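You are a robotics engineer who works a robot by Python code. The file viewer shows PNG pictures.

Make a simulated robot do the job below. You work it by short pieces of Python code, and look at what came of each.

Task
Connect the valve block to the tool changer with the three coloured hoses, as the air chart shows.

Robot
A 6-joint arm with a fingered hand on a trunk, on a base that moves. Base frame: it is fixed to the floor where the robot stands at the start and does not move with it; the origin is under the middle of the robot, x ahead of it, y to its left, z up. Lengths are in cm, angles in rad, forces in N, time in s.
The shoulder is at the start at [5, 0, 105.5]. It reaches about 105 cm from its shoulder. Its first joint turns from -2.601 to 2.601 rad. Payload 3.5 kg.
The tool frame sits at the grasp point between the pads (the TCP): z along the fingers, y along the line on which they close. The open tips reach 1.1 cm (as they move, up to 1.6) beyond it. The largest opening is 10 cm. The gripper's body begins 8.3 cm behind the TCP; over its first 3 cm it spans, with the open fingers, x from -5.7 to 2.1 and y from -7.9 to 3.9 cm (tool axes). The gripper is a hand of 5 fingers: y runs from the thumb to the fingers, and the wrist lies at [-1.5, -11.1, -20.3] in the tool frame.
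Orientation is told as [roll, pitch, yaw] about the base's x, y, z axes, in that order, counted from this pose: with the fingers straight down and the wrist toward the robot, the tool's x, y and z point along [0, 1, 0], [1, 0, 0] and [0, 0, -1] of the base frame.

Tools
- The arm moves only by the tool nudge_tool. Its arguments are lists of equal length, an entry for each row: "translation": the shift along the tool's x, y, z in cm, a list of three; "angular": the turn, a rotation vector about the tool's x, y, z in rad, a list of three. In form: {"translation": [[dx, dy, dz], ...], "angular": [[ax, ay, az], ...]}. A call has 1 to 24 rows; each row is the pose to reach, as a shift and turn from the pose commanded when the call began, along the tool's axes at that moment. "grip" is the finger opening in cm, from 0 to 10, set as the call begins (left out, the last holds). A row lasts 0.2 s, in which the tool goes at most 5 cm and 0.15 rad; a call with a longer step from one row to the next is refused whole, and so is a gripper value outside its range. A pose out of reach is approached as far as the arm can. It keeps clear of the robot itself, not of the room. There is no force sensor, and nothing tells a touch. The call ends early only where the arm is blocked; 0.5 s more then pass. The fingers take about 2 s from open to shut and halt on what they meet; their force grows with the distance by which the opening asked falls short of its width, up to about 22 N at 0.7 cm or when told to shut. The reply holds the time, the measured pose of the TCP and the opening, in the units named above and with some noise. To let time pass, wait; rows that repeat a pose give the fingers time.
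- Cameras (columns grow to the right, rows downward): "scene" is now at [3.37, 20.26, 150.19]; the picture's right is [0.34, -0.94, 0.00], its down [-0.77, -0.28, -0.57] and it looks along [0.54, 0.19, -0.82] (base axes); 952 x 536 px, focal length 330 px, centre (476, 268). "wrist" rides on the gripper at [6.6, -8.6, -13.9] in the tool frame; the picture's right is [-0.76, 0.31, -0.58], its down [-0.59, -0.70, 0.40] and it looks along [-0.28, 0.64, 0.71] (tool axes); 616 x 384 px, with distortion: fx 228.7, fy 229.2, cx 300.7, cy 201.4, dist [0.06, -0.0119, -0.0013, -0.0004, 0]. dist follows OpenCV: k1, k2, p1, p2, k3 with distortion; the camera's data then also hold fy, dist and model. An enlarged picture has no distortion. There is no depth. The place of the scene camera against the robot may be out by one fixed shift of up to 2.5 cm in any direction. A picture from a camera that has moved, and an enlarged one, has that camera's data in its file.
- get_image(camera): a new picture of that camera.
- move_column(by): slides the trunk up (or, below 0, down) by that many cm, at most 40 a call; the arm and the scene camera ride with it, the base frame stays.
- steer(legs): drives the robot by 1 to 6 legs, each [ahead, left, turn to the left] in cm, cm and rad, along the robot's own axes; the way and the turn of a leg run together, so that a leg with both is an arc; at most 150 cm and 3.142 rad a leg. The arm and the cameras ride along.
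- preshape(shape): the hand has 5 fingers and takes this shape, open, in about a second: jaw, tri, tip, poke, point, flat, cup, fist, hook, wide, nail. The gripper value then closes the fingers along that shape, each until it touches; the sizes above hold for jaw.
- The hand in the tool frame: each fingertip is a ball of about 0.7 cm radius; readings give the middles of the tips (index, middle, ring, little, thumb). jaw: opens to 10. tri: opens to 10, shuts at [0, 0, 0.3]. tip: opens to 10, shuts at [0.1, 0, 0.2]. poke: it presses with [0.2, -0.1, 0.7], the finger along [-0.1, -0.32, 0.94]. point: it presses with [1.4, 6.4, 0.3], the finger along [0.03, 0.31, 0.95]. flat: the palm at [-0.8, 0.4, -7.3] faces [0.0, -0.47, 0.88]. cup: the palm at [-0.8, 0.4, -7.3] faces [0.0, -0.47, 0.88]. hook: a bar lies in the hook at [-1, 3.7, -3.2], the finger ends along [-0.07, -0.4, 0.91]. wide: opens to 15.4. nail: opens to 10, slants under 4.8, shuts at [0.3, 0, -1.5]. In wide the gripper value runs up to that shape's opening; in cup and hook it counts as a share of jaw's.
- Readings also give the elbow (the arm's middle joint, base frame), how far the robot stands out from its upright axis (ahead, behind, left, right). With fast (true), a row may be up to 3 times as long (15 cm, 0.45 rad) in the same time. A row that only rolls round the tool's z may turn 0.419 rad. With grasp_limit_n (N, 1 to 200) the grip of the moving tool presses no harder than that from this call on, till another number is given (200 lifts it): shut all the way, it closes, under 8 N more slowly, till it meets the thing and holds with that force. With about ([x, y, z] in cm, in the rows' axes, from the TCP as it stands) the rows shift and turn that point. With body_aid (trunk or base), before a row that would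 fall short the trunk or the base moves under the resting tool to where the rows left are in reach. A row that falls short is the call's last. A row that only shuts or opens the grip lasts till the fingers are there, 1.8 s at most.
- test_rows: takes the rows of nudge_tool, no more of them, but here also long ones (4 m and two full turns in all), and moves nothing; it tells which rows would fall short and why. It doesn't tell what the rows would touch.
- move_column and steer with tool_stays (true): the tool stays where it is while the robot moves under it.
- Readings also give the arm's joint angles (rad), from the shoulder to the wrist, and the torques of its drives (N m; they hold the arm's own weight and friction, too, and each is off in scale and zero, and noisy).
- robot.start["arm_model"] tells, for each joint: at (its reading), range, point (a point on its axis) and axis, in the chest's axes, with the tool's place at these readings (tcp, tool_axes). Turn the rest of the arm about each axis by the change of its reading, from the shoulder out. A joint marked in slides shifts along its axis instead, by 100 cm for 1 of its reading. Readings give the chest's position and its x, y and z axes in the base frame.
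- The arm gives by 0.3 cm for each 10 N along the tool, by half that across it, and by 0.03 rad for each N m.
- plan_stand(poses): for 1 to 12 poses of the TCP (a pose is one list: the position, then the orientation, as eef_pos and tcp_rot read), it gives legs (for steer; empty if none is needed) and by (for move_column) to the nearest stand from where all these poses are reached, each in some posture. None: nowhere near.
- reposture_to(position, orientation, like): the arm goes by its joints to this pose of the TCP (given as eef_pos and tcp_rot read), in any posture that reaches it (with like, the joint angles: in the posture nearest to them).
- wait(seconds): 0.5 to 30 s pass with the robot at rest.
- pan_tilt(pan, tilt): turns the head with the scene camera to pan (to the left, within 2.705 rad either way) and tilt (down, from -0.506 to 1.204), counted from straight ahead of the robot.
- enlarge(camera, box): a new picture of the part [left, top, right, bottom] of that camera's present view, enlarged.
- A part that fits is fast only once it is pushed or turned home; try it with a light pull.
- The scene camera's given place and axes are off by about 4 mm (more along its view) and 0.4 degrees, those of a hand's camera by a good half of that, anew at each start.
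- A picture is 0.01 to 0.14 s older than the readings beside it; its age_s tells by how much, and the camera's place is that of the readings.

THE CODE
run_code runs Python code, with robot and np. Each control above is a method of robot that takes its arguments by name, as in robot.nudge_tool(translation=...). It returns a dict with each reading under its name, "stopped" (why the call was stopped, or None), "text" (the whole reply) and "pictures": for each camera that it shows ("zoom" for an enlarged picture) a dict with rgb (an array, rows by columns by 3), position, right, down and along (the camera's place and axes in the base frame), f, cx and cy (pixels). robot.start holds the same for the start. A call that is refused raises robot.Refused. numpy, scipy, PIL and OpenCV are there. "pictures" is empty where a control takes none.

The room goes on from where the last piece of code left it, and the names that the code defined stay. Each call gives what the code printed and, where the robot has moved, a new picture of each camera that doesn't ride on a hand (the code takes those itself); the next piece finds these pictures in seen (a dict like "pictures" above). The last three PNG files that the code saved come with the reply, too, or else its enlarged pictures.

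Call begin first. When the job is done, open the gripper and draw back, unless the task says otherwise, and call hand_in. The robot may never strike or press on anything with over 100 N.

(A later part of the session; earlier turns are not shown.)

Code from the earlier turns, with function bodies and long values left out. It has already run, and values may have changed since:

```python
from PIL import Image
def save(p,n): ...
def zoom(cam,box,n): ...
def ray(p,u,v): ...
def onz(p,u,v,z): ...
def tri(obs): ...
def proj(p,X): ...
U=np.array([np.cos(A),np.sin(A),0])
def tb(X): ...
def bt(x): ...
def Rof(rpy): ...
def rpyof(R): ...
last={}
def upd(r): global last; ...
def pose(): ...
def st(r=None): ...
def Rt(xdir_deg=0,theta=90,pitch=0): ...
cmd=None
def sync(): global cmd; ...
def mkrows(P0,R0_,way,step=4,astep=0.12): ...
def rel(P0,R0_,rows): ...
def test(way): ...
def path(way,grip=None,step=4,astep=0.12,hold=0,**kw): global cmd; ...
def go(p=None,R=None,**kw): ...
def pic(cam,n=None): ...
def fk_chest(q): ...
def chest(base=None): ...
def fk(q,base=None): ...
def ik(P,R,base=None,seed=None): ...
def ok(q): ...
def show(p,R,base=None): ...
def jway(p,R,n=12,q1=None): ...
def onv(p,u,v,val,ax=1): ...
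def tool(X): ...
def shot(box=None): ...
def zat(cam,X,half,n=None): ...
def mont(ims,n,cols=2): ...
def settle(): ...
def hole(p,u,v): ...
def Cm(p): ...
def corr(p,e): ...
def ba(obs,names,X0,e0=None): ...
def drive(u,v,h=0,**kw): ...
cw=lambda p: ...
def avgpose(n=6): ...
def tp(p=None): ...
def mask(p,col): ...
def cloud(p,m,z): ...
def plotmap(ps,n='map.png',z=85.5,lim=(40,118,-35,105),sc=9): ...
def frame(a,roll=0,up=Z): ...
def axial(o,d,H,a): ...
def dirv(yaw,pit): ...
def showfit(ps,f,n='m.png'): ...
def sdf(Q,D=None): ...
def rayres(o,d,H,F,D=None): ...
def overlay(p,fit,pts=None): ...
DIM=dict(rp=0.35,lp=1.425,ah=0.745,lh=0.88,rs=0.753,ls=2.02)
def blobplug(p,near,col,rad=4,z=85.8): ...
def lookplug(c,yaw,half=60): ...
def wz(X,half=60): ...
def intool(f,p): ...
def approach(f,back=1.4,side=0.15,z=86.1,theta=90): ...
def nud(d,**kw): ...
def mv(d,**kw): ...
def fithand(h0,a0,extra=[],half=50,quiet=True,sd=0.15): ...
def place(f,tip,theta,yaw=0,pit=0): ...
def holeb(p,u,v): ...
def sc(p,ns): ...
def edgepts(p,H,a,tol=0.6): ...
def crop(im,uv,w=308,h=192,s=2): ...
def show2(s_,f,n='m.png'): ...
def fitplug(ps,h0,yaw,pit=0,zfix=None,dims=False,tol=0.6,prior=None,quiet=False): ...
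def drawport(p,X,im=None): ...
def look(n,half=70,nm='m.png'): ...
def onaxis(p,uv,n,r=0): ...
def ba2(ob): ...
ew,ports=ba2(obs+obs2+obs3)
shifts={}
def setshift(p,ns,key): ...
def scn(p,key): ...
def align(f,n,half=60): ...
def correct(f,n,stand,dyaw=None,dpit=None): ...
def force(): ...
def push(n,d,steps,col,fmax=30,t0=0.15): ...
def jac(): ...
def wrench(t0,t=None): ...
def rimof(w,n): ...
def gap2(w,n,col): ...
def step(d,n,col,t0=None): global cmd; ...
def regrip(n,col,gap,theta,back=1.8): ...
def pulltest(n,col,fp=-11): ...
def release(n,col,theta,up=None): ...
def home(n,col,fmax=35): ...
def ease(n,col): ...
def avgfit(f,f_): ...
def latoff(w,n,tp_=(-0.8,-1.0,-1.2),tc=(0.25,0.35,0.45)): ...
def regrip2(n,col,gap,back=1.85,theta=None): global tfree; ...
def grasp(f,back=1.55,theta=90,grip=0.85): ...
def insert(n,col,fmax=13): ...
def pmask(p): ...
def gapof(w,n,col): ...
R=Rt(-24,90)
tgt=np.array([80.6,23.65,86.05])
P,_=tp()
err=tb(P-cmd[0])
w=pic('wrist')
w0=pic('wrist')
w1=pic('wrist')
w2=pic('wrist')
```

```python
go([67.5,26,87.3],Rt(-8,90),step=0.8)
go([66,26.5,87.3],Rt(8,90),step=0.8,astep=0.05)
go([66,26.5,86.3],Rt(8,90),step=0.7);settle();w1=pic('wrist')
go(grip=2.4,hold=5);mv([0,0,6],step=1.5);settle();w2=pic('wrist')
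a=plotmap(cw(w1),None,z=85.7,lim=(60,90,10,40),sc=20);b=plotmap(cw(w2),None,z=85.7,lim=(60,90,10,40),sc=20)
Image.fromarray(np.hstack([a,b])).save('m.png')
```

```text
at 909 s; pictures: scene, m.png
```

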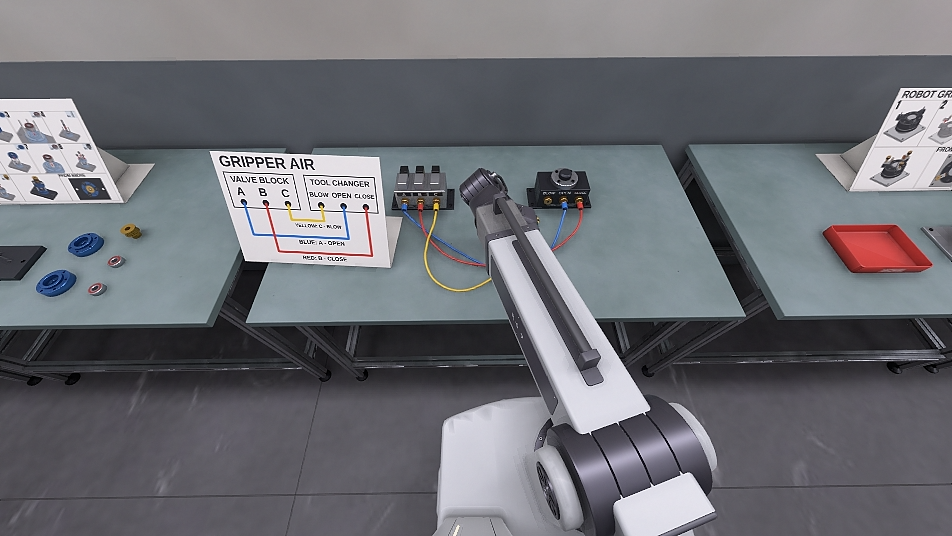

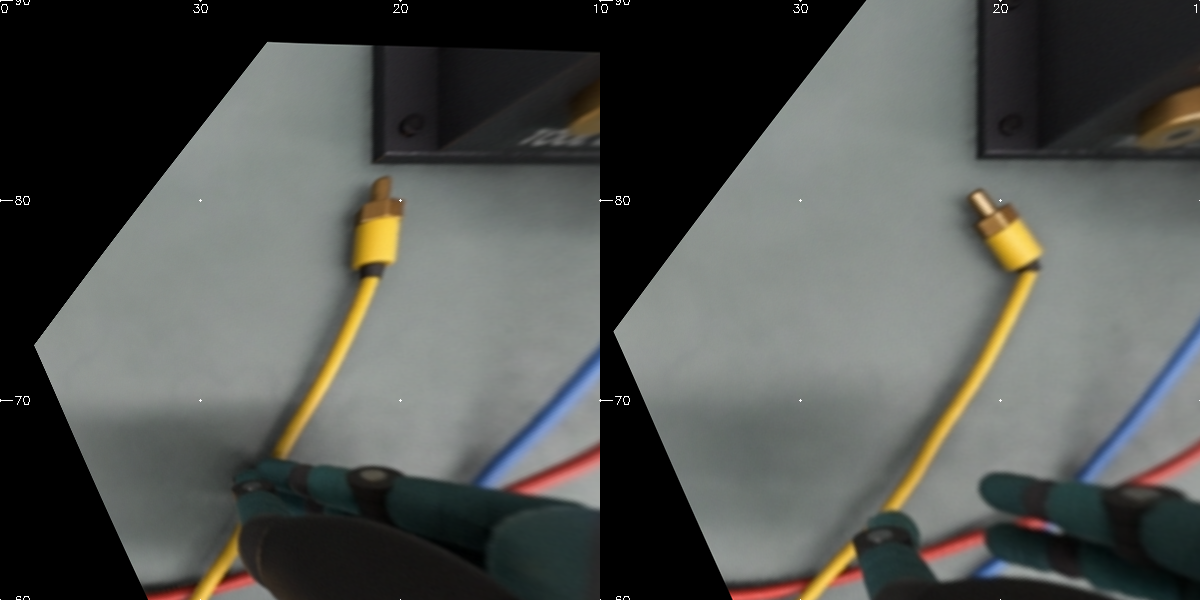

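```python
R=Rt(-22,90);tgt=np.array([73.3,20.1,86.05])
go(tgt+[0,0,5],R,grip=2.4,step=2.5);go(tgt+[0,0,2.5],R);settle();P,_=tp();err=tb(P-cmd[0]);print(err)
go(tgt-err,R,step=0.8);settle();print(tb(tp()[0]));w0=wz(cmd[0],90)
go(grip=0,grasp_limit_n=12,hold=5);settle();w1=wz(cmd[0],90)
mv([-0.5,0,0.7],step=0.7);go([69.3,20.8,86.8],Rt(-10,90),step=0.8,astep=0.05);go([69.0,20.6,86.2],step=0.6);settle();w2=pic('wrist')
go(grip=2.4,hold=5);mv([0,0,6],step=1.5);settle();w3=pic('wrist')
mont([w0,w1],'z1.png')
a=plotmap(cw(w2),None,z=85.7,lim=(60,90,5,35),sc=20);b=plotmap(cw(w3),None,z=85.7,lim=(60,90,5,35),sc=20)
Image.fromarray(np.hstack([a,b])).save('m.png')
```

```text
[ 0.193 -0.004 -0.033]
[73.15  20.065 86.302]
at 923 s; pictures: scene, z1.png, m.png
```

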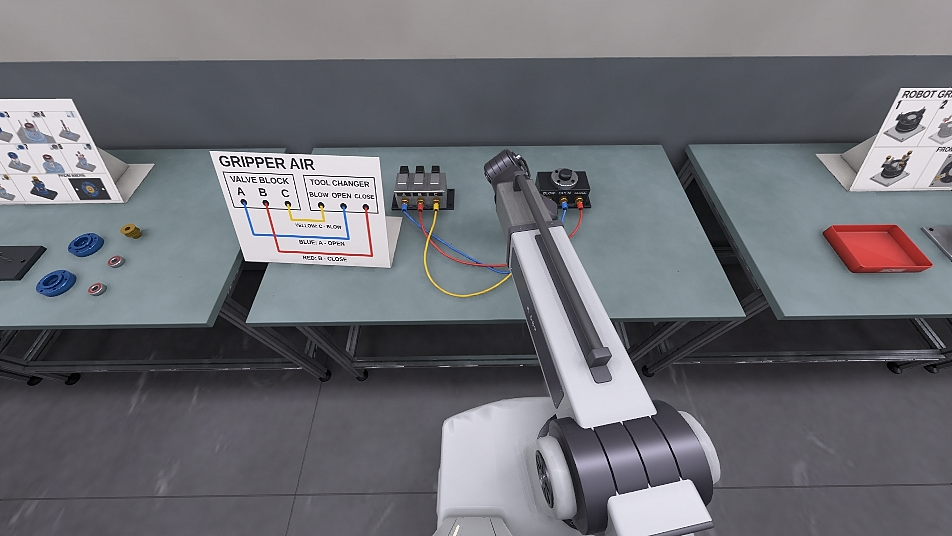

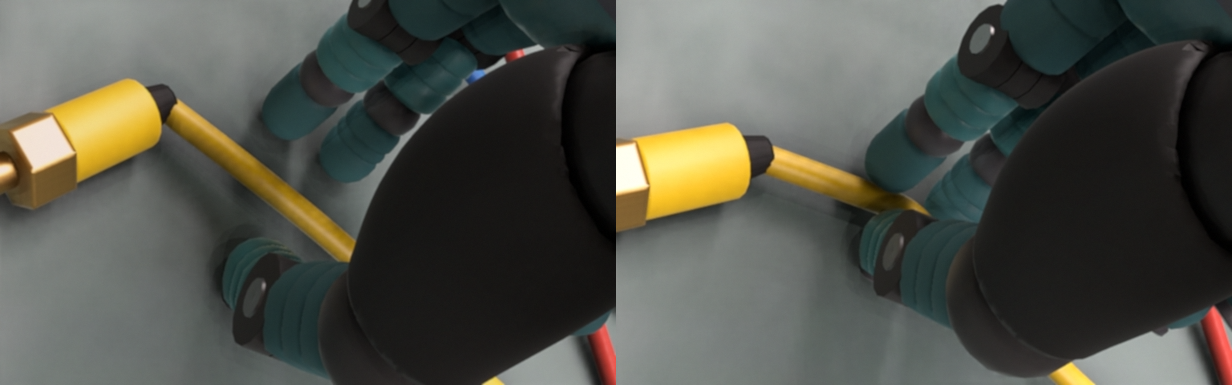

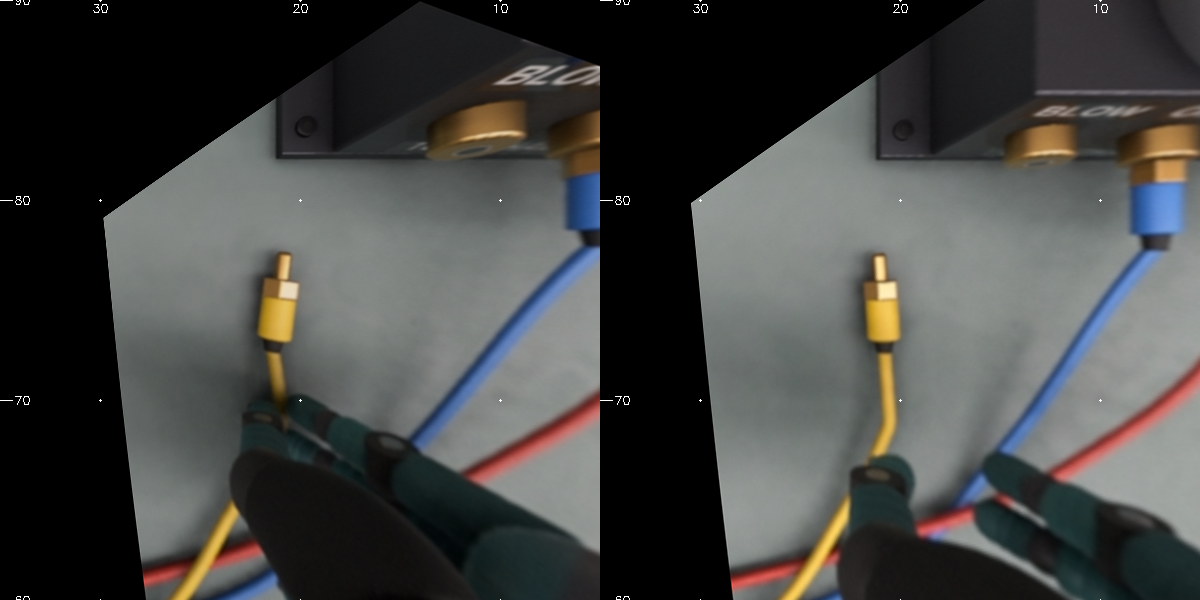

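```python
go([74.3,21,92.5],Rt(3,90),grip=2.8);drive(2.7,22.3,tool_stays=True)
f=lookplug([75.0,20.9],3);print(f['x'],np.degrees(f['x'][3]));save(overlay(f['p'],f),'z1.png') if False else mont([overlay(f['p'],f),pic('wrist')],'m.png')
```

```text
t 926.2 stopped None tcp(UVZ) [74.658 20.8   92.41 ] x [0.999 0.052 0.002] z [ 0.002 -0.005 -1.   ] gap 2.81 
  q [-0.162, 1.456, 0.0, 0.18, -0.646, -1.538, 1.721] base [ 2.794 22.044] 0.32 chest z 120.32
hex front [76.011 20.785 85.799] yaw,pitch,roll [ 3.458  0.254 11.796] n [324] med res 0.006
[76.011 20.785 85.799  0.06   0.004  0.206] 3.458364268892705
at 926 s; pictures: scene, m.png
```

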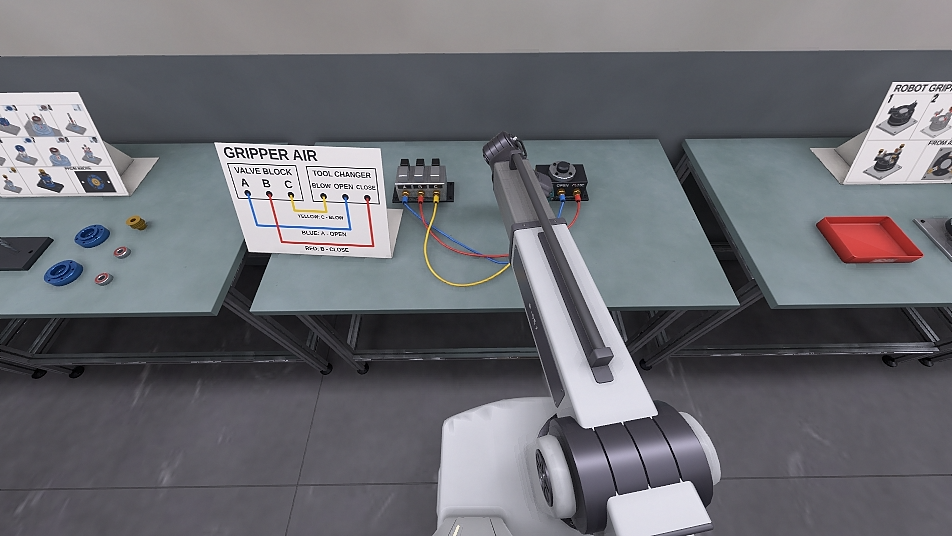

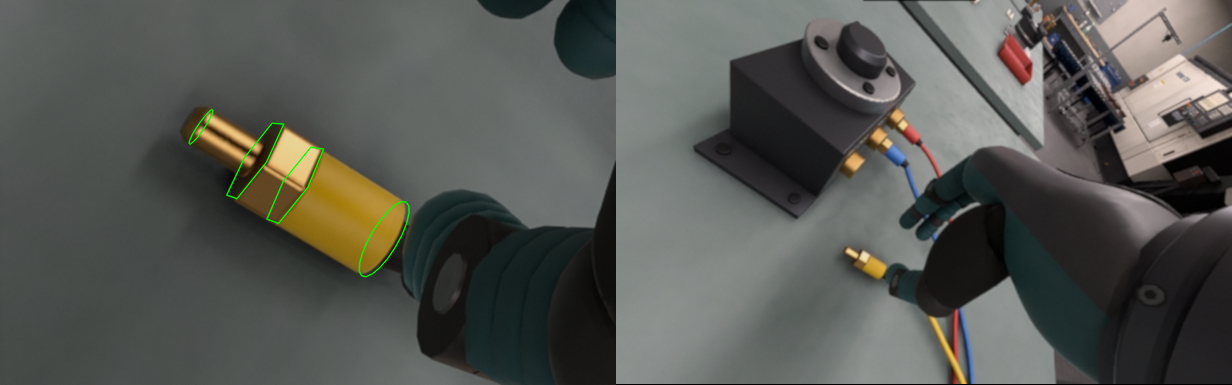

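```python
f2=grasp(f,1.6)
go(grip=0.5,hold=1);settle()
f3=fithand(f2['h'],f2['at']);print(last['finger_gap']);mont([overlay(f3['p'],f3)],'z1.png')
```

```text
err [-0.169 -0.059 -0.015]
hex front [76.061 20.914 85.803] yaw,pitch,roll [ 3.146 -0.076 11.43 ] n [227] med res 0.006
in tool [ 1.589 -0.177  0.497] [1.    0.005 0.006] tcp [74.483 20.641 86.293] [-0.62, 13.85, -0.47, -5.27, -0.38, -0.37, -0.17]
plug tip [77.445 20.667 87.42 ] yaw,pitch [-0.5 -2.2] | in tool: hex [1.548 0.081 0.647] axis [0.997 0.068 0.041] tip [2.968 0.178 0.705] n [237]
1.36 [[0.85, 1.2, 0.32], [-0.85, 1.11, 0.28], [-0.05, -1.4, 0.24]]
plug tip [77.412 21.067 87.43 ] yaw,pitch [ 7.1 -2.1] | in tool: hex [ 1.537 -0.131  0.639] axis [ 0.997 -0.065  0.04 ] tip [ 2.958 -0.224  0.696] n [257]
0.92
at 936 s; pictures: scene, m.png, z1.png
```

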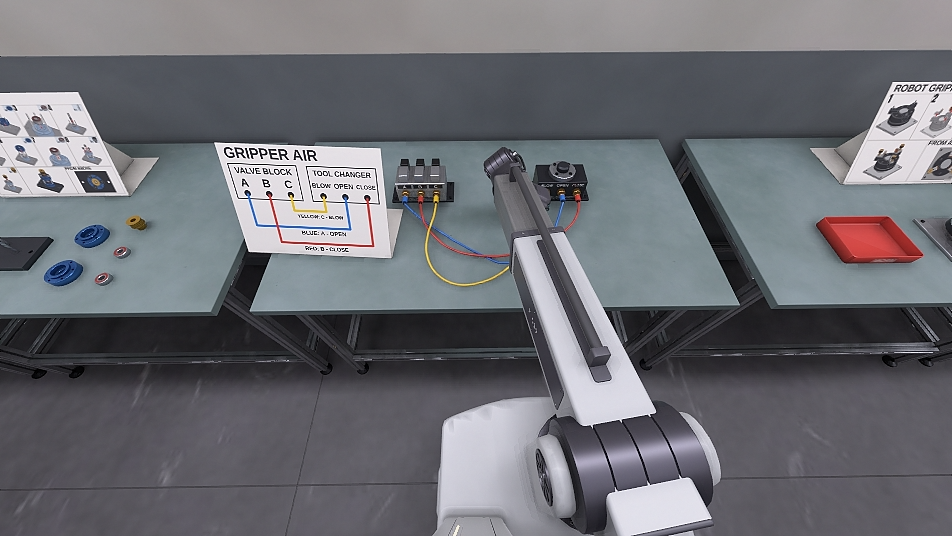

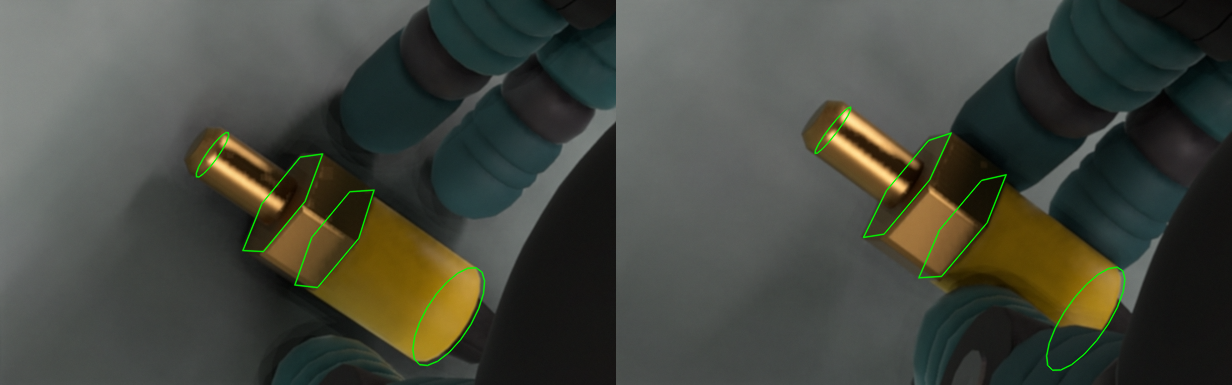

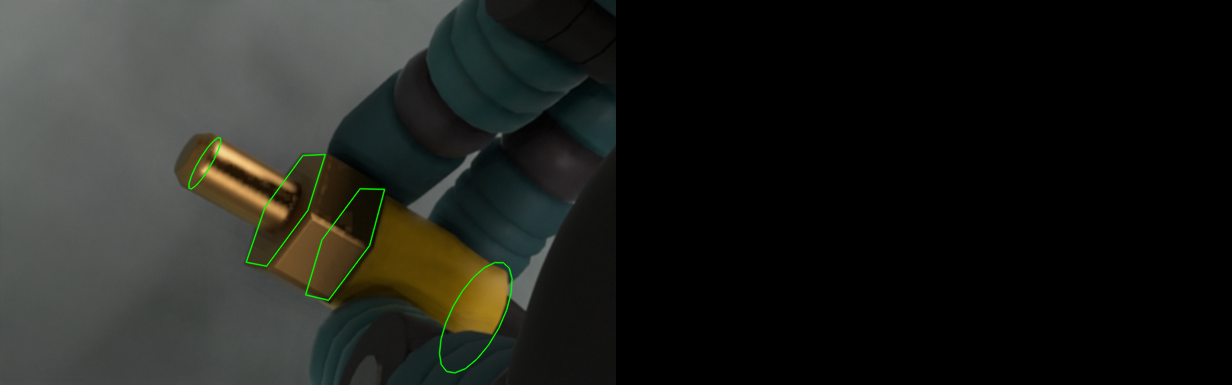

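```python
print(np.array(last['fingertips'])[[0,1,4]].tolist())
P,_=tp();mv([0,0,86.42-P[2]],step=0.6);settle();print(tb(tp()[0]))
go(grip=2.8,hold=4);settle()
p=wz(bt([76,20.9,85.8]),55);g=fitplug([p],[76,20.9,85.8],4,zfix=85.8);h,a=intool(g,p);print(h,a,tb(p['TP']))
yaw=np.degrees(g['x'][3]);R=Rt(yaw,90);c=g['H']-g['a']*1.6+R[:,1]*0.08;c[2]=86.05
for i in range(2):
    P,_=tp();path([(cmd[0]+(c-P),R)],step=0.5);settle();print(tb(tp()[0]),tb(cmd[0]),last['joint torques'])
p=wz(g['H'],55);g=fitplug([p],g['x'][:3],yaw,zfix=85.8);h,a=intool(g,p);print(h,a,tb(p['TP']));mont([overlay(p,g)],'z1.png')
```

```text
[[0.88, 1.09, 0.33], [-0.85, 0.91, 0.32], [-0.13, -1.26, 0.27]]
[74.372 20.576 86.209]
hex front [75.98  20.989 85.792] yaw,pitch,roll [ 8.326  1.154 11.298] n [226] med res 0.006
[ 1.636 -0.315  0.431] [ 0.996 -0.088 -0.017] [74.364 20.579 86.219]
[74.351 20.654 86.184] [74.622 20.774 86.25 ] [-0.17, 15.6, -0.47, -5.53, -0.67, -0.09, -0.08]
[74.498 20.785 86.105] [74.68  20.798 86.116] [-0.22, 14.19, -0.66, -4.92, -0.3, 0.05, -0.18]
hex front [76.017 21.066 85.792] yaw,pitch,roll [ 8.34   0.822 12.959] n [222] med res 0.007
[ 1.543 -0.062  0.316] [ 1.    -0.003 -0.013] [74.498 20.785 86.105]
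at 942 s; pictures: scene, z1.png
```

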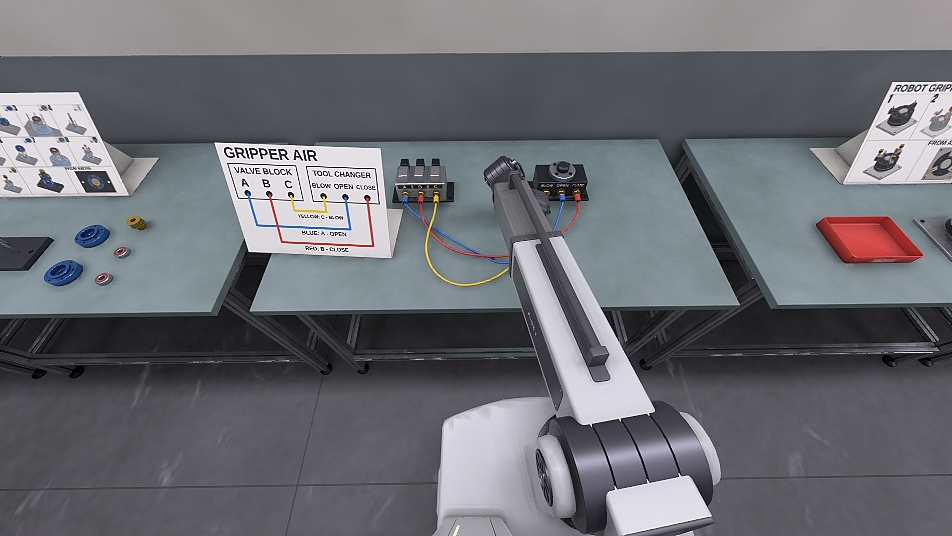

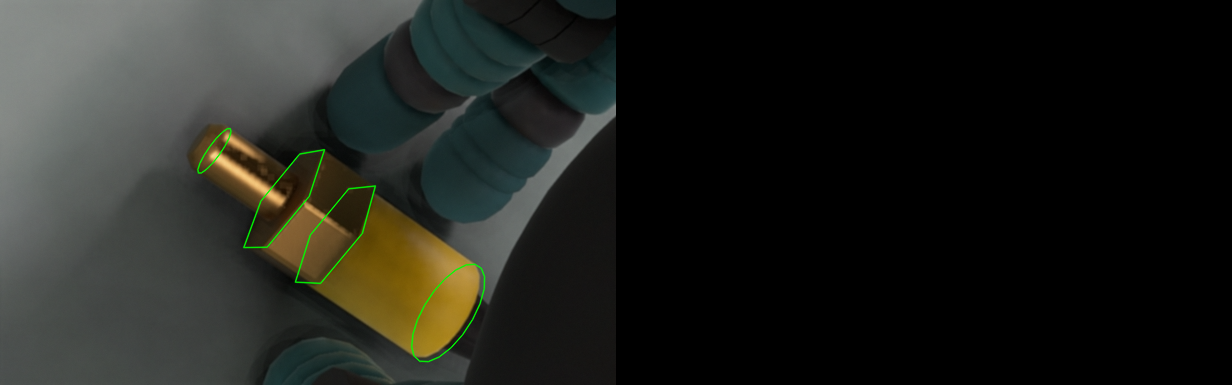

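```python
go(grip=0.85,grasp_limit_n=200,hold=7);go(grip=0.5,hold=1);settle()
p=wz(g['H'],50);g2=fitplug([p],g['x'][:3],yaw,zfix=85.8);h,a=intool(g2,p);print('on table',h,a,tb(p['TP']),last['finger_gap'])
mv([-0.3,0,2.5],step=0.8);settle()
f3=fithand(h,a);print(last['finger_gap'],np.array(last['fingertips'])[[0,1,4]].tolist());mont([overlay(p,g2),overlay(f3['p'],f3)],'z1.png')
```

```text
hex front [75.912 21.226 85.796] yaw,pitch,roll [14.263  0.204  9.129] n [206] med res 0.006
on table [ 1.506 -0.396  0.426] [ 0.994 -0.106 -0.001] [74.476 20.62  86.218] 0.83
plug tip [77.124 21.552 87.967] yaw,pitch [12.1 -1.9] | in tool: hex [ 1.444 -0.253  0.653] axis [ 0.997 -0.067  0.036] tip [ 2.865 -0.348  0.703] n [261]
0.79 [[1.01, 0.9, 0.32], [-0.8, 1.09, 0.32], [-0.06, -1.59, 0.23]]
at 948 s; pictures: scene, z1.png
```

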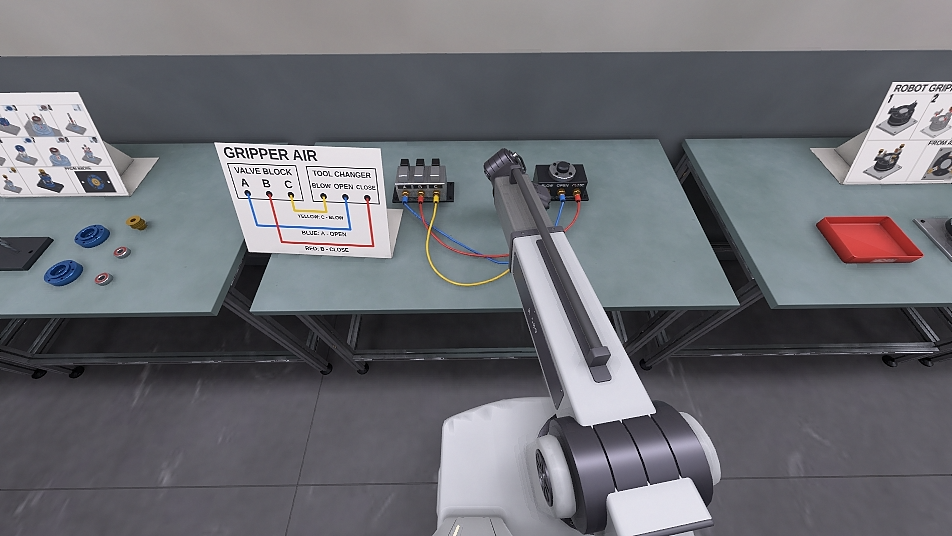

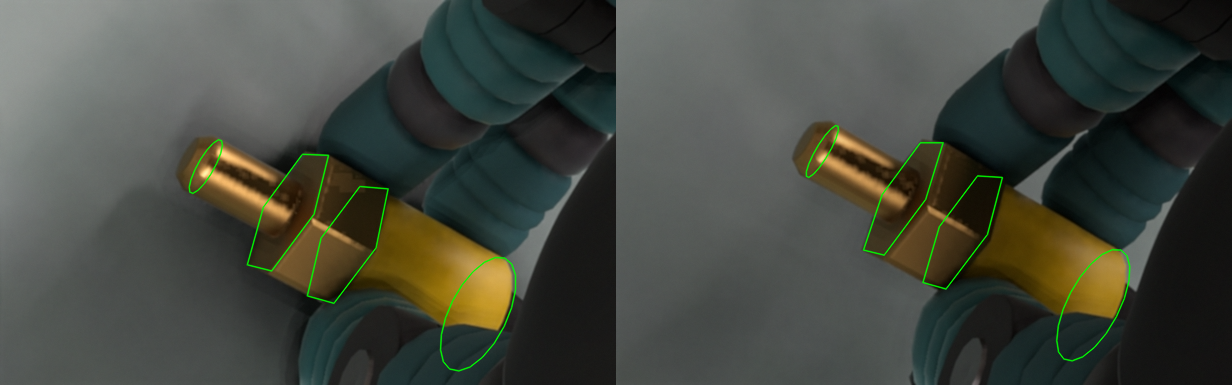

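```python
f3['h']=np.array([1.48,-0.35,0.48]);f3['at']=np.array([0.997,-0.08,0.01])
p_,R_=place(f3,[76,24,89.5],52,yaw=-0.2);print(p_)
go(p_,R_,step=1.0,astep=0.07);settle()
sz=zat('scene',bt([78,19,89.5]),55);setshift(sz,['blow'],'T2');print(tb(shifts['T']))
sz2=zat('scene',bt([74.5,24,89.5]),40);s_=scn(sz2,'T2')
f4=fithand(f3['h'],f3['at'],[s_])
f5=fithand(f3['h'],f3['at'])
mont([sz['rgb'][60:444,168:784],overlay(f4['p'],f4,f4['E'][0][0]),crop(overlay(s_,f4,f4['E'][1][0]),proj(s_,f4['H']-f4['a']))],'m.png')
```

```text
[73.066 23.534 89.72 ]
scene align []
T2 [-0.55 -0.55 -0.7 ]
[-0.754 -0.627 -0.88 ]
plug tip [75.95  23.927 89.658] yaw,pitch [-1.  -0.4] | in tool: hex [ 1.512 -0.517  0.219] axis [ 0.998 -0.06   0.009] tip [ 2.935 -0.602  0.231] n [261, 113]
plug tip [75.793 24.042 89.046] yaw,pitch [ 0.  -3.2] | in tool: hex [ 1.372 -0.239  0.7  ] axis [ 0.997 -0.044  0.057] tip [ 2.794 -0.302  0.781] n [259]
at 951 s; pictures: scene, m.png
```

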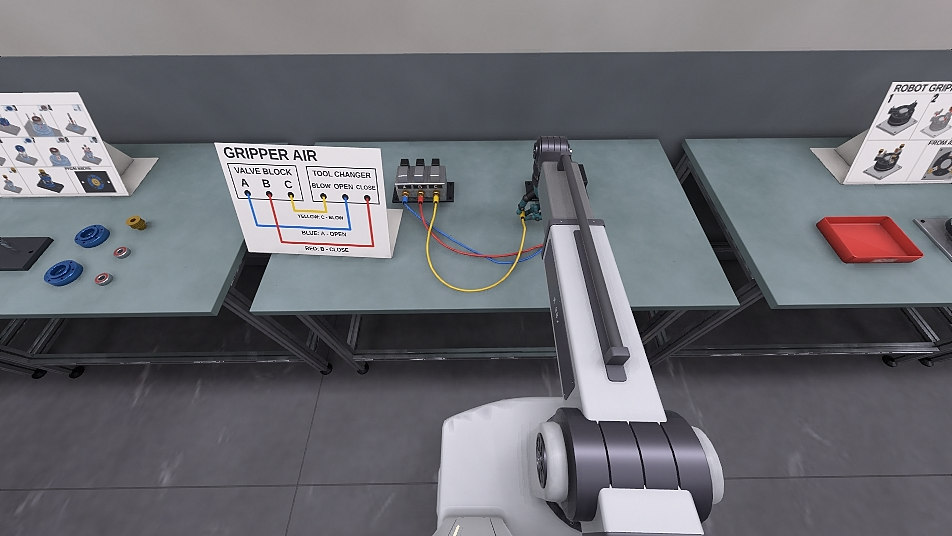

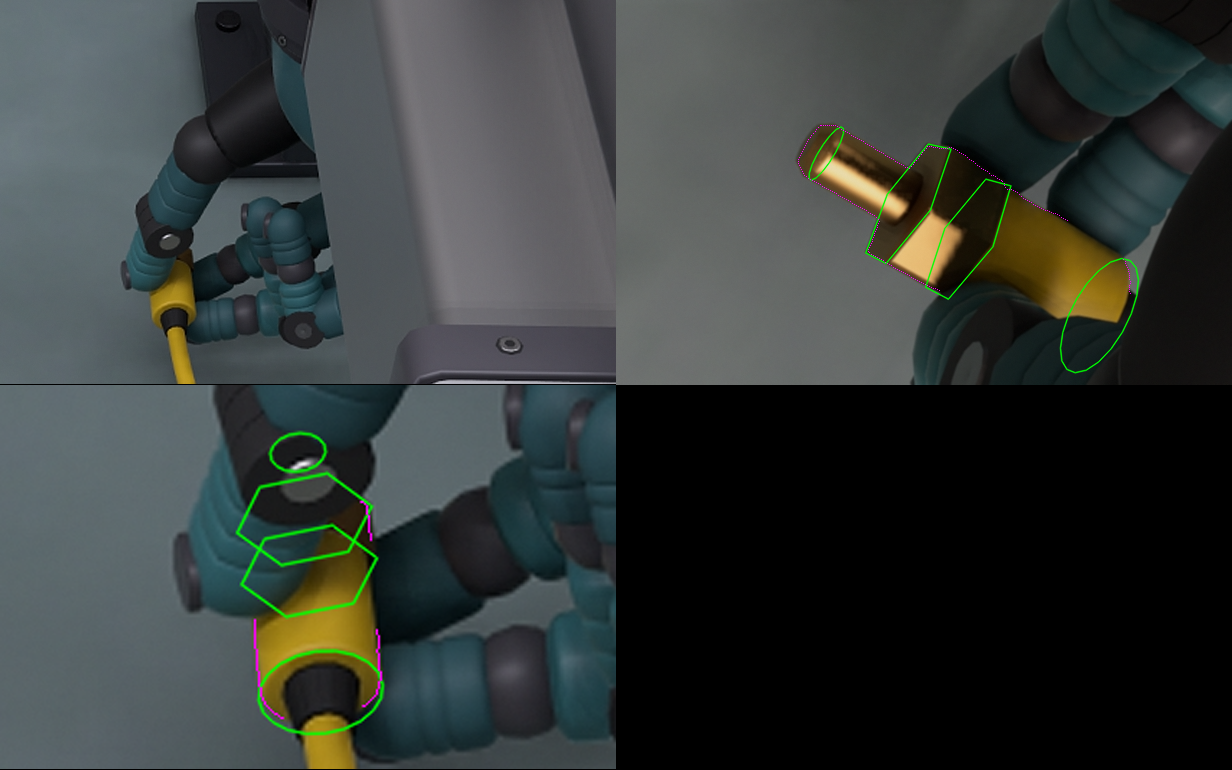

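```python
for i in range(3):
    sz2=zat('scene',bt([74.5,24,89.5]),40);s_=scn(sz2,'T')
    f4=fithand(f3['h'],f3['at'],[s_])
print(np.array(last['fingertips'])[[0,1,4]].tolist())
print(DIM)
mont([overlay(f4['p'],f4,f4['E'][0][0]),crop(overlay(s_,f4,f4['E'][1][0]),proj(s_,f4['H']-f4['a']))],'m.png')
```

```text
plug tip [75.908 23.969 89.549] yaw,pitch [0.3 0.2] | in tool: hex [ 1.474 -0.444  0.323] axis [ 0.996 -0.085  0.013] tip [ 2.894 -0.564  0.342] n [260, 120]
plug tip [75.906 23.974 89.518] yaw,pitch [ 0.3 -0.3] | in tool: hex [ 1.472 -0.437  0.34 ] axis [ 0.997 -0.079  0.021] tip [ 2.892 -0.549  0.369] n [261, 120]
plug tip [75.911 23.966 89.57 ] yaw,pitch [0.2 0.6] | in tool: hex [ 1.476 -0.45   0.312] axis [ 0.996 -0.088  0.008] tip [ 2.896 -0.575  0.323] n [260, 120]
[[0.8, 0.92, 0.3], [-0.96, 1.1, 0.27], [-0.06, -1.44, 0.35]]
{'rp': 0.35, 'lp': 1.425, 'ah': 0.745, 'lh': 0.88, 'rs': 0.77, 'ls': 2.03}
at 951 s; pictures: m.png
```

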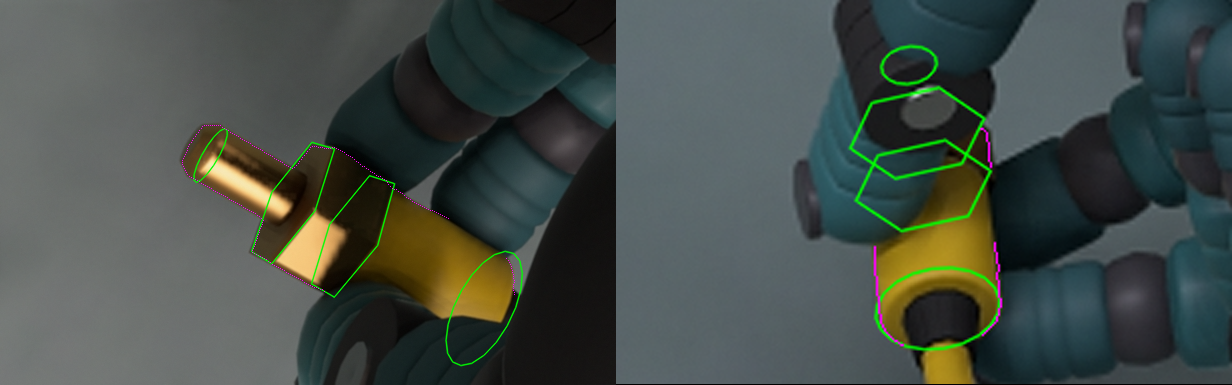

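```python
def fitfix(h0,a0,hz=0.37,az=0.006,half=60):
    P,R=tp();p=wz(P+R@h0,half);H=p['TP']+p['TR']@h0;a=tb(p['TR']@a0)
    def prior(x):
        h=p['TR'].T@(bt(x[:3])-p['TP']);aa=p['TR'].T@dirv(*x[3:5])
        return np.repeat([(h[2]-hz)/0.02,(aa[2]-az)/0.01],20)
    f=fitplug([p],tb(H),np.degrees(np.arctan2(a[1],a[0])),np.degrees(np.arcsin(a[2])),quiet=True,prior=prior);f['p']=p
    f['h'],f['at']=intool(f,p);f['tip']=f['H']+f['a']*DIM['lp']
    print('plug tip',tb(f['tip']),'yaw,pitch',np.degrees(f['x'][3:5]).round(1),'| in tool: hex',f['h'],'axis',f['at'],'n',[len(e[0]) for e in f['E']]);return f
f4=fitfix(f4['h'],f4['at'])
PB=tb(ports['blow'])
p_,R_=place(f4,[76,22,89.5],85,yaw=-0.2);go(p_,R_,step=1.0,astep=0.07)
p_,R_=place(f4,PB-[2.2,0,0],85,yaw=-0.2);go(p_,R_,step=1.0,astep=0.07);settle()
f5=fitfix(f4['h'],f4['at']);print(tb(f5['tip'])-PB)
w=wz(ports['blow']-U*1.5,70)
mont([drawport(f5['p'],ports['blow'],overlay(f5['p'],f5)),w,pic('wrist'),zat('scene',bt(PB-[3,0,0]),55)['rgb'][60:444,168:784]],'m.png')
```

```text
plug tip [75.895 23.963 89.497] yaw,pitch [-0.8 -0. ] | in tool: hex [ 1.462 -0.43   0.372] axis [ 0.998 -0.067  0.005] n [216]
plug tip [78.777 15.716 89.417] yaw,pitch [0.7 0.3] | in tool: hex [ 1.476 -0.453  0.373] axis [ 0.996 -0.085  0.004] n [228]
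[-2.296  0.021 -0.083]
at 956 s; pictures: scene, m.png
```

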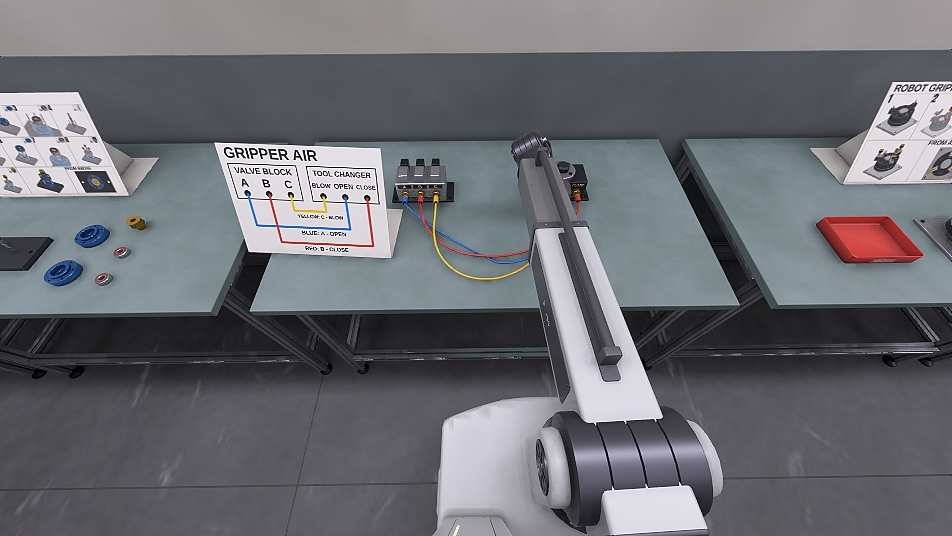

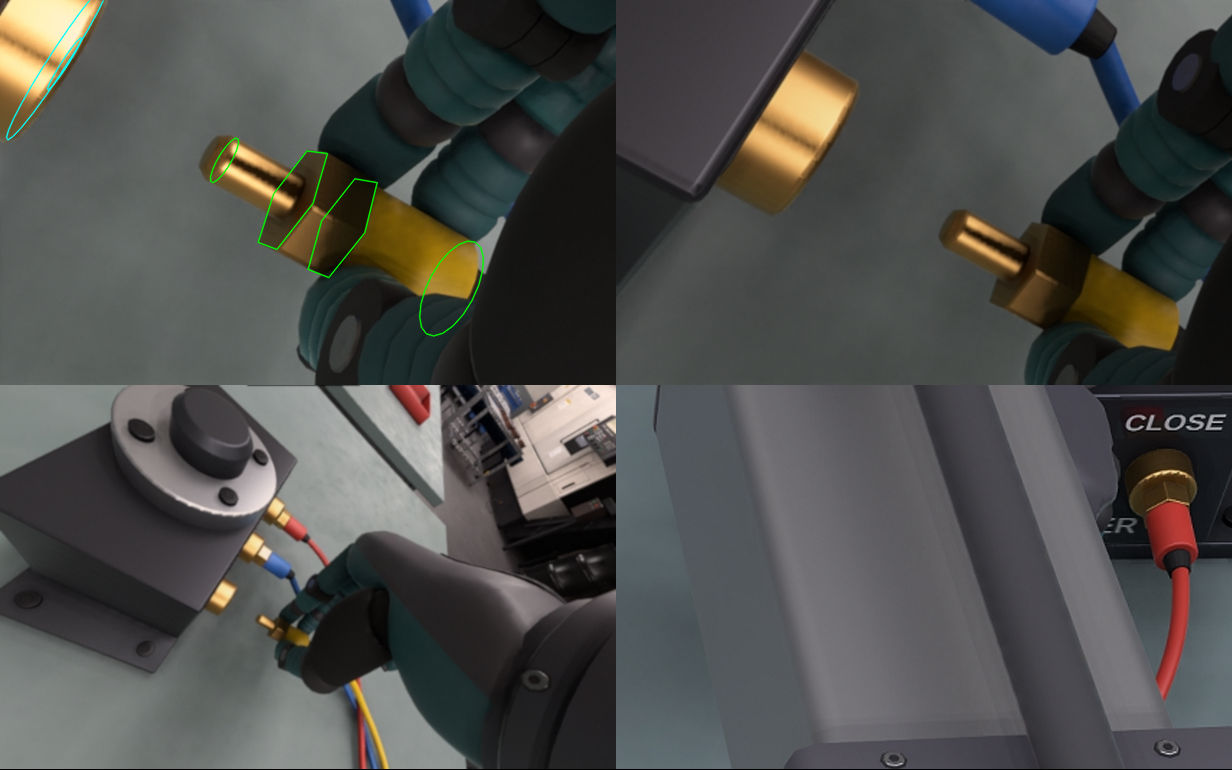

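```python
correct(f5,'blow',1.2);f6=fitfix(f5['h'],f5['at']);print(tb(f6['tip'])-PB)
correct(f6,'blow',0.45,dyaw=0,dpit=0)
for i in range(2):
    w=wz(ports['blow']-U*1.0,60);print(latoff(w,'blow'),tb(w['TP']+w['TR']@(f6['h']+f6['at']*DIM['lp']))-PB, gapof(w,'blow','yellow') if False else '')
mont([w,drawport(w,ports['blow'])],'m.png')
```

```text
plug tip [79.896 15.752 89.566] yaw,pitch [-0.3 -0.2] | in tool: hex [ 1.472 -0.453  0.372] axis [ 0.997 -0.082  0.005] n [218]
[-1.177  0.057  0.066]
pin [[-0.09, 0.68], [-0.09, 0.68], [-0.09, 0.68]] collar [[0.0, 2.34], [-0.01, 2.32], [-0.37, 1.59]] sd [ 0.    0.92 -0.39]
-0.07999999999999996 [-0.501 -0.12  -0.036] 
pin [[-0.09, 0.68], [-0.09, 0.68], [-0.08, 0.67]] collar [[0.0, 2.34], [-0.01, 2.31], [-0.37, 1.58]] sd [ 0.    0.92 -0.39]
-0.07500000000000007 [-0.501 -0.12  -0.036] 
at 958 s; pictures: scene, m.png
```

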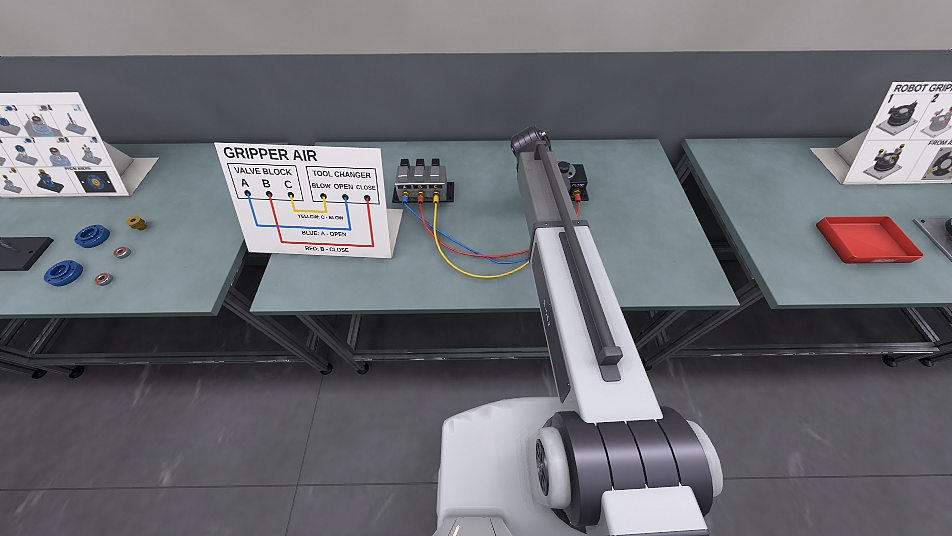

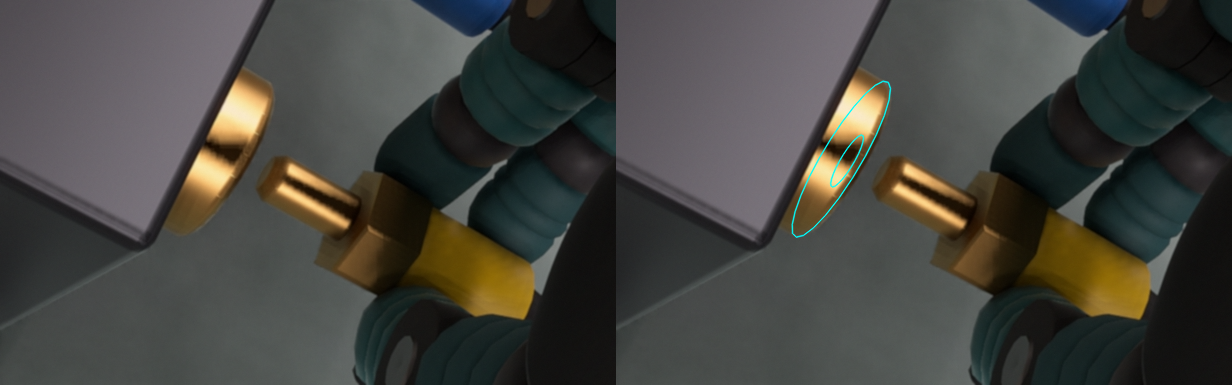

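```python
mv([0.05,0.09,0.0]);settle();w=wz(ports['blow']-U*1.0,60);print(latoff(w,'blow',tc=(0.15,0.2,0.25)),tb(w['TP']+w['TR']@(f6['h']+f6['at']*DIM['lp']))-PB)
tfree=last['joint torques']
good,ims=insert('blow','yellow',11);print(good)
```

```text
pin [[-0.02, 0.68], [-0.02, 0.68], [-0.02, 0.68]] collar [[0.01, 2.33], [0.01, 2.33], [0.01, 2.33]] sd [ 0.    0.92 -0.39]
-0.025000000000000133 [-0.534 -0.057 -0.055]
[0.2, -0.0, 0] tcp [77.8  15.31 89.84] gap 1.73 W [-0.1 -0.4  0.3  0.  -0.  -0. ] tips x [ 0.94 -0.96 -0.06]
[0.2, 0.0, 0] tcp [78.05 15.44 89.9 ] gap 1.53 W [ 0.1 -0.3 -0.5  0.  -0.  -0. ] tips x [ 0.94 -0.96 -0.06]
[0.2, 0.0, 0] tcp [78.32 15.46 90.  ] gap 1.30 W [ 0.2 -0.2 -0.1  0.   0.  -0. ] tips x [ 0.94 -0.96 -0.06]
[0.2, 0.0, 0] tcp [78.43 15.42 89.78] gap 1.14 W [ 2.1 -0.1 -0.9  0.  -0.1 -0. ] tips x [ 0.93 -0.81 -0.06]
[0.2, 0.0, 0] tcp [78.55 15.39 89.86] gap 1.06 W [ 3.1  0.3 -0.8  0.  -0.1  0. ] tips x [ 0.93 -0.91 -0.06]
[0.2, -0.0, 0] tcp [78.75 15.53 89.84] gap 0.95 W [ 4.4 -1.7 -1.3 -0.  -0.1 -0. ] tips x [ 0.75 -0.97 -0.16]
[0.2, 0.02, 0] tcp [78.61 15.47 90.02] gap 0.99 W [ 7.5 -1.5 -1.8  0.  -0.1  0.1] tips x [ 0.75 -0.97 -0.16]
[0.2, 0.02, 0] tcp [79.03 15.47 89.94] gap 0.54 W [ 6.7 -1.5 -0.5  0.  -0.1  0.1] tips x [ 0.74 -0.97 -0.16]
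[0.2, 0.02, 0] tcp [79.2  15.4  89.94] gap 0.54 W [10.8 -0.9 -1.1  0.  -0.2  0.2] tips x [ 0.74 -0.97 -0.16]
[0.2, 0.01, 0] tcp [79.32 15.46 89.85] gap 0.46 W [14.3 -0.3 -2.7  0.  -0.2  0.2] tips x [ 0.74 -1.01 -0.16]
True
at 970 s; pictures: scene, m.png
```

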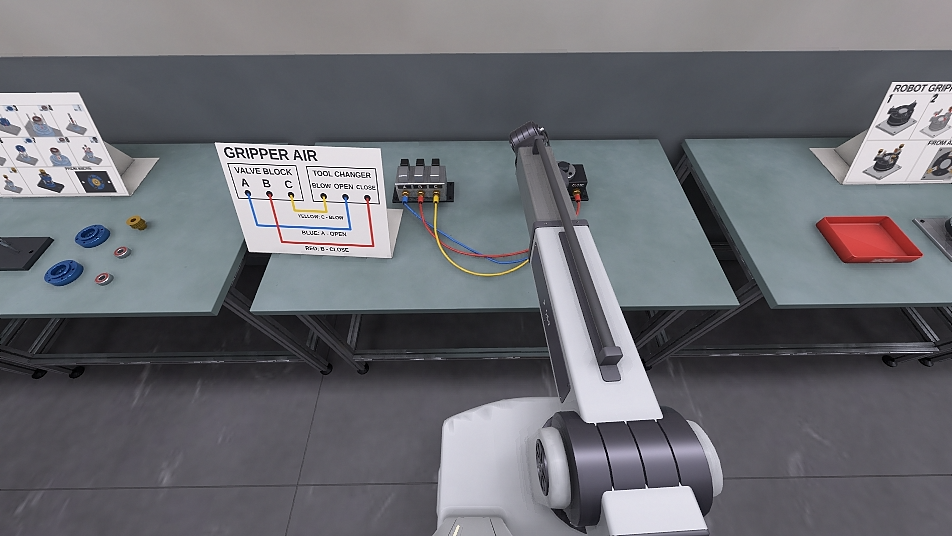

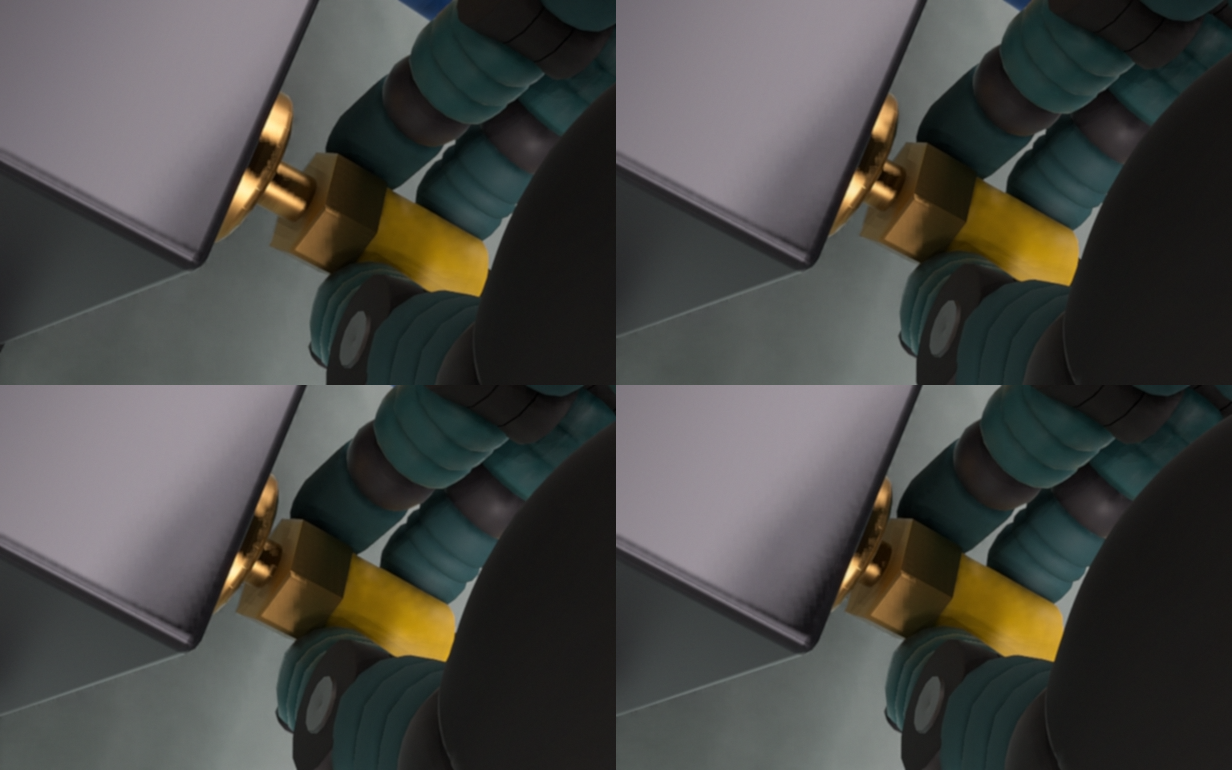

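```python
regrip2('blow','yellow',0.48,back=2.25,theta=85);print(last['finger_gap'],np.array(last['fingertips'])[[0,1,4]].tolist(),wrench(tfree).round(1))
```

```text
[-0.4, 0.0, 0.03] tcp [79.11 15.44 89.95] gap 0.51 W [ 5.9 -0.5 -1.   0.  -0.1  0.1] tips x [ 0.79 -0.9  -0.1 ]
[-0.17, 0.01, 0.01] tcp [78.98 15.45 89.86] gap 0.57 W [ 0.9 -0.1  0.3 -0.  -0.  -0.1] tips x [ 0.83 -0.89  0.  ]
gap 0.48000000000004556 hex in tool [ 1.379 -0.312  0.281]
hex in tool [ 2.282 -0.217  0.333] [0.48 0.5  0.28]
0.78 [[0.9, 1.13, 0.31], [-0.91, 0.95, 0.27], [-0.04, -1.29, 0.19]] [ 5.4  0.6 -0.7  0.  -0.1  0.2]
at 979 s; pictures: scene, z1.png
```

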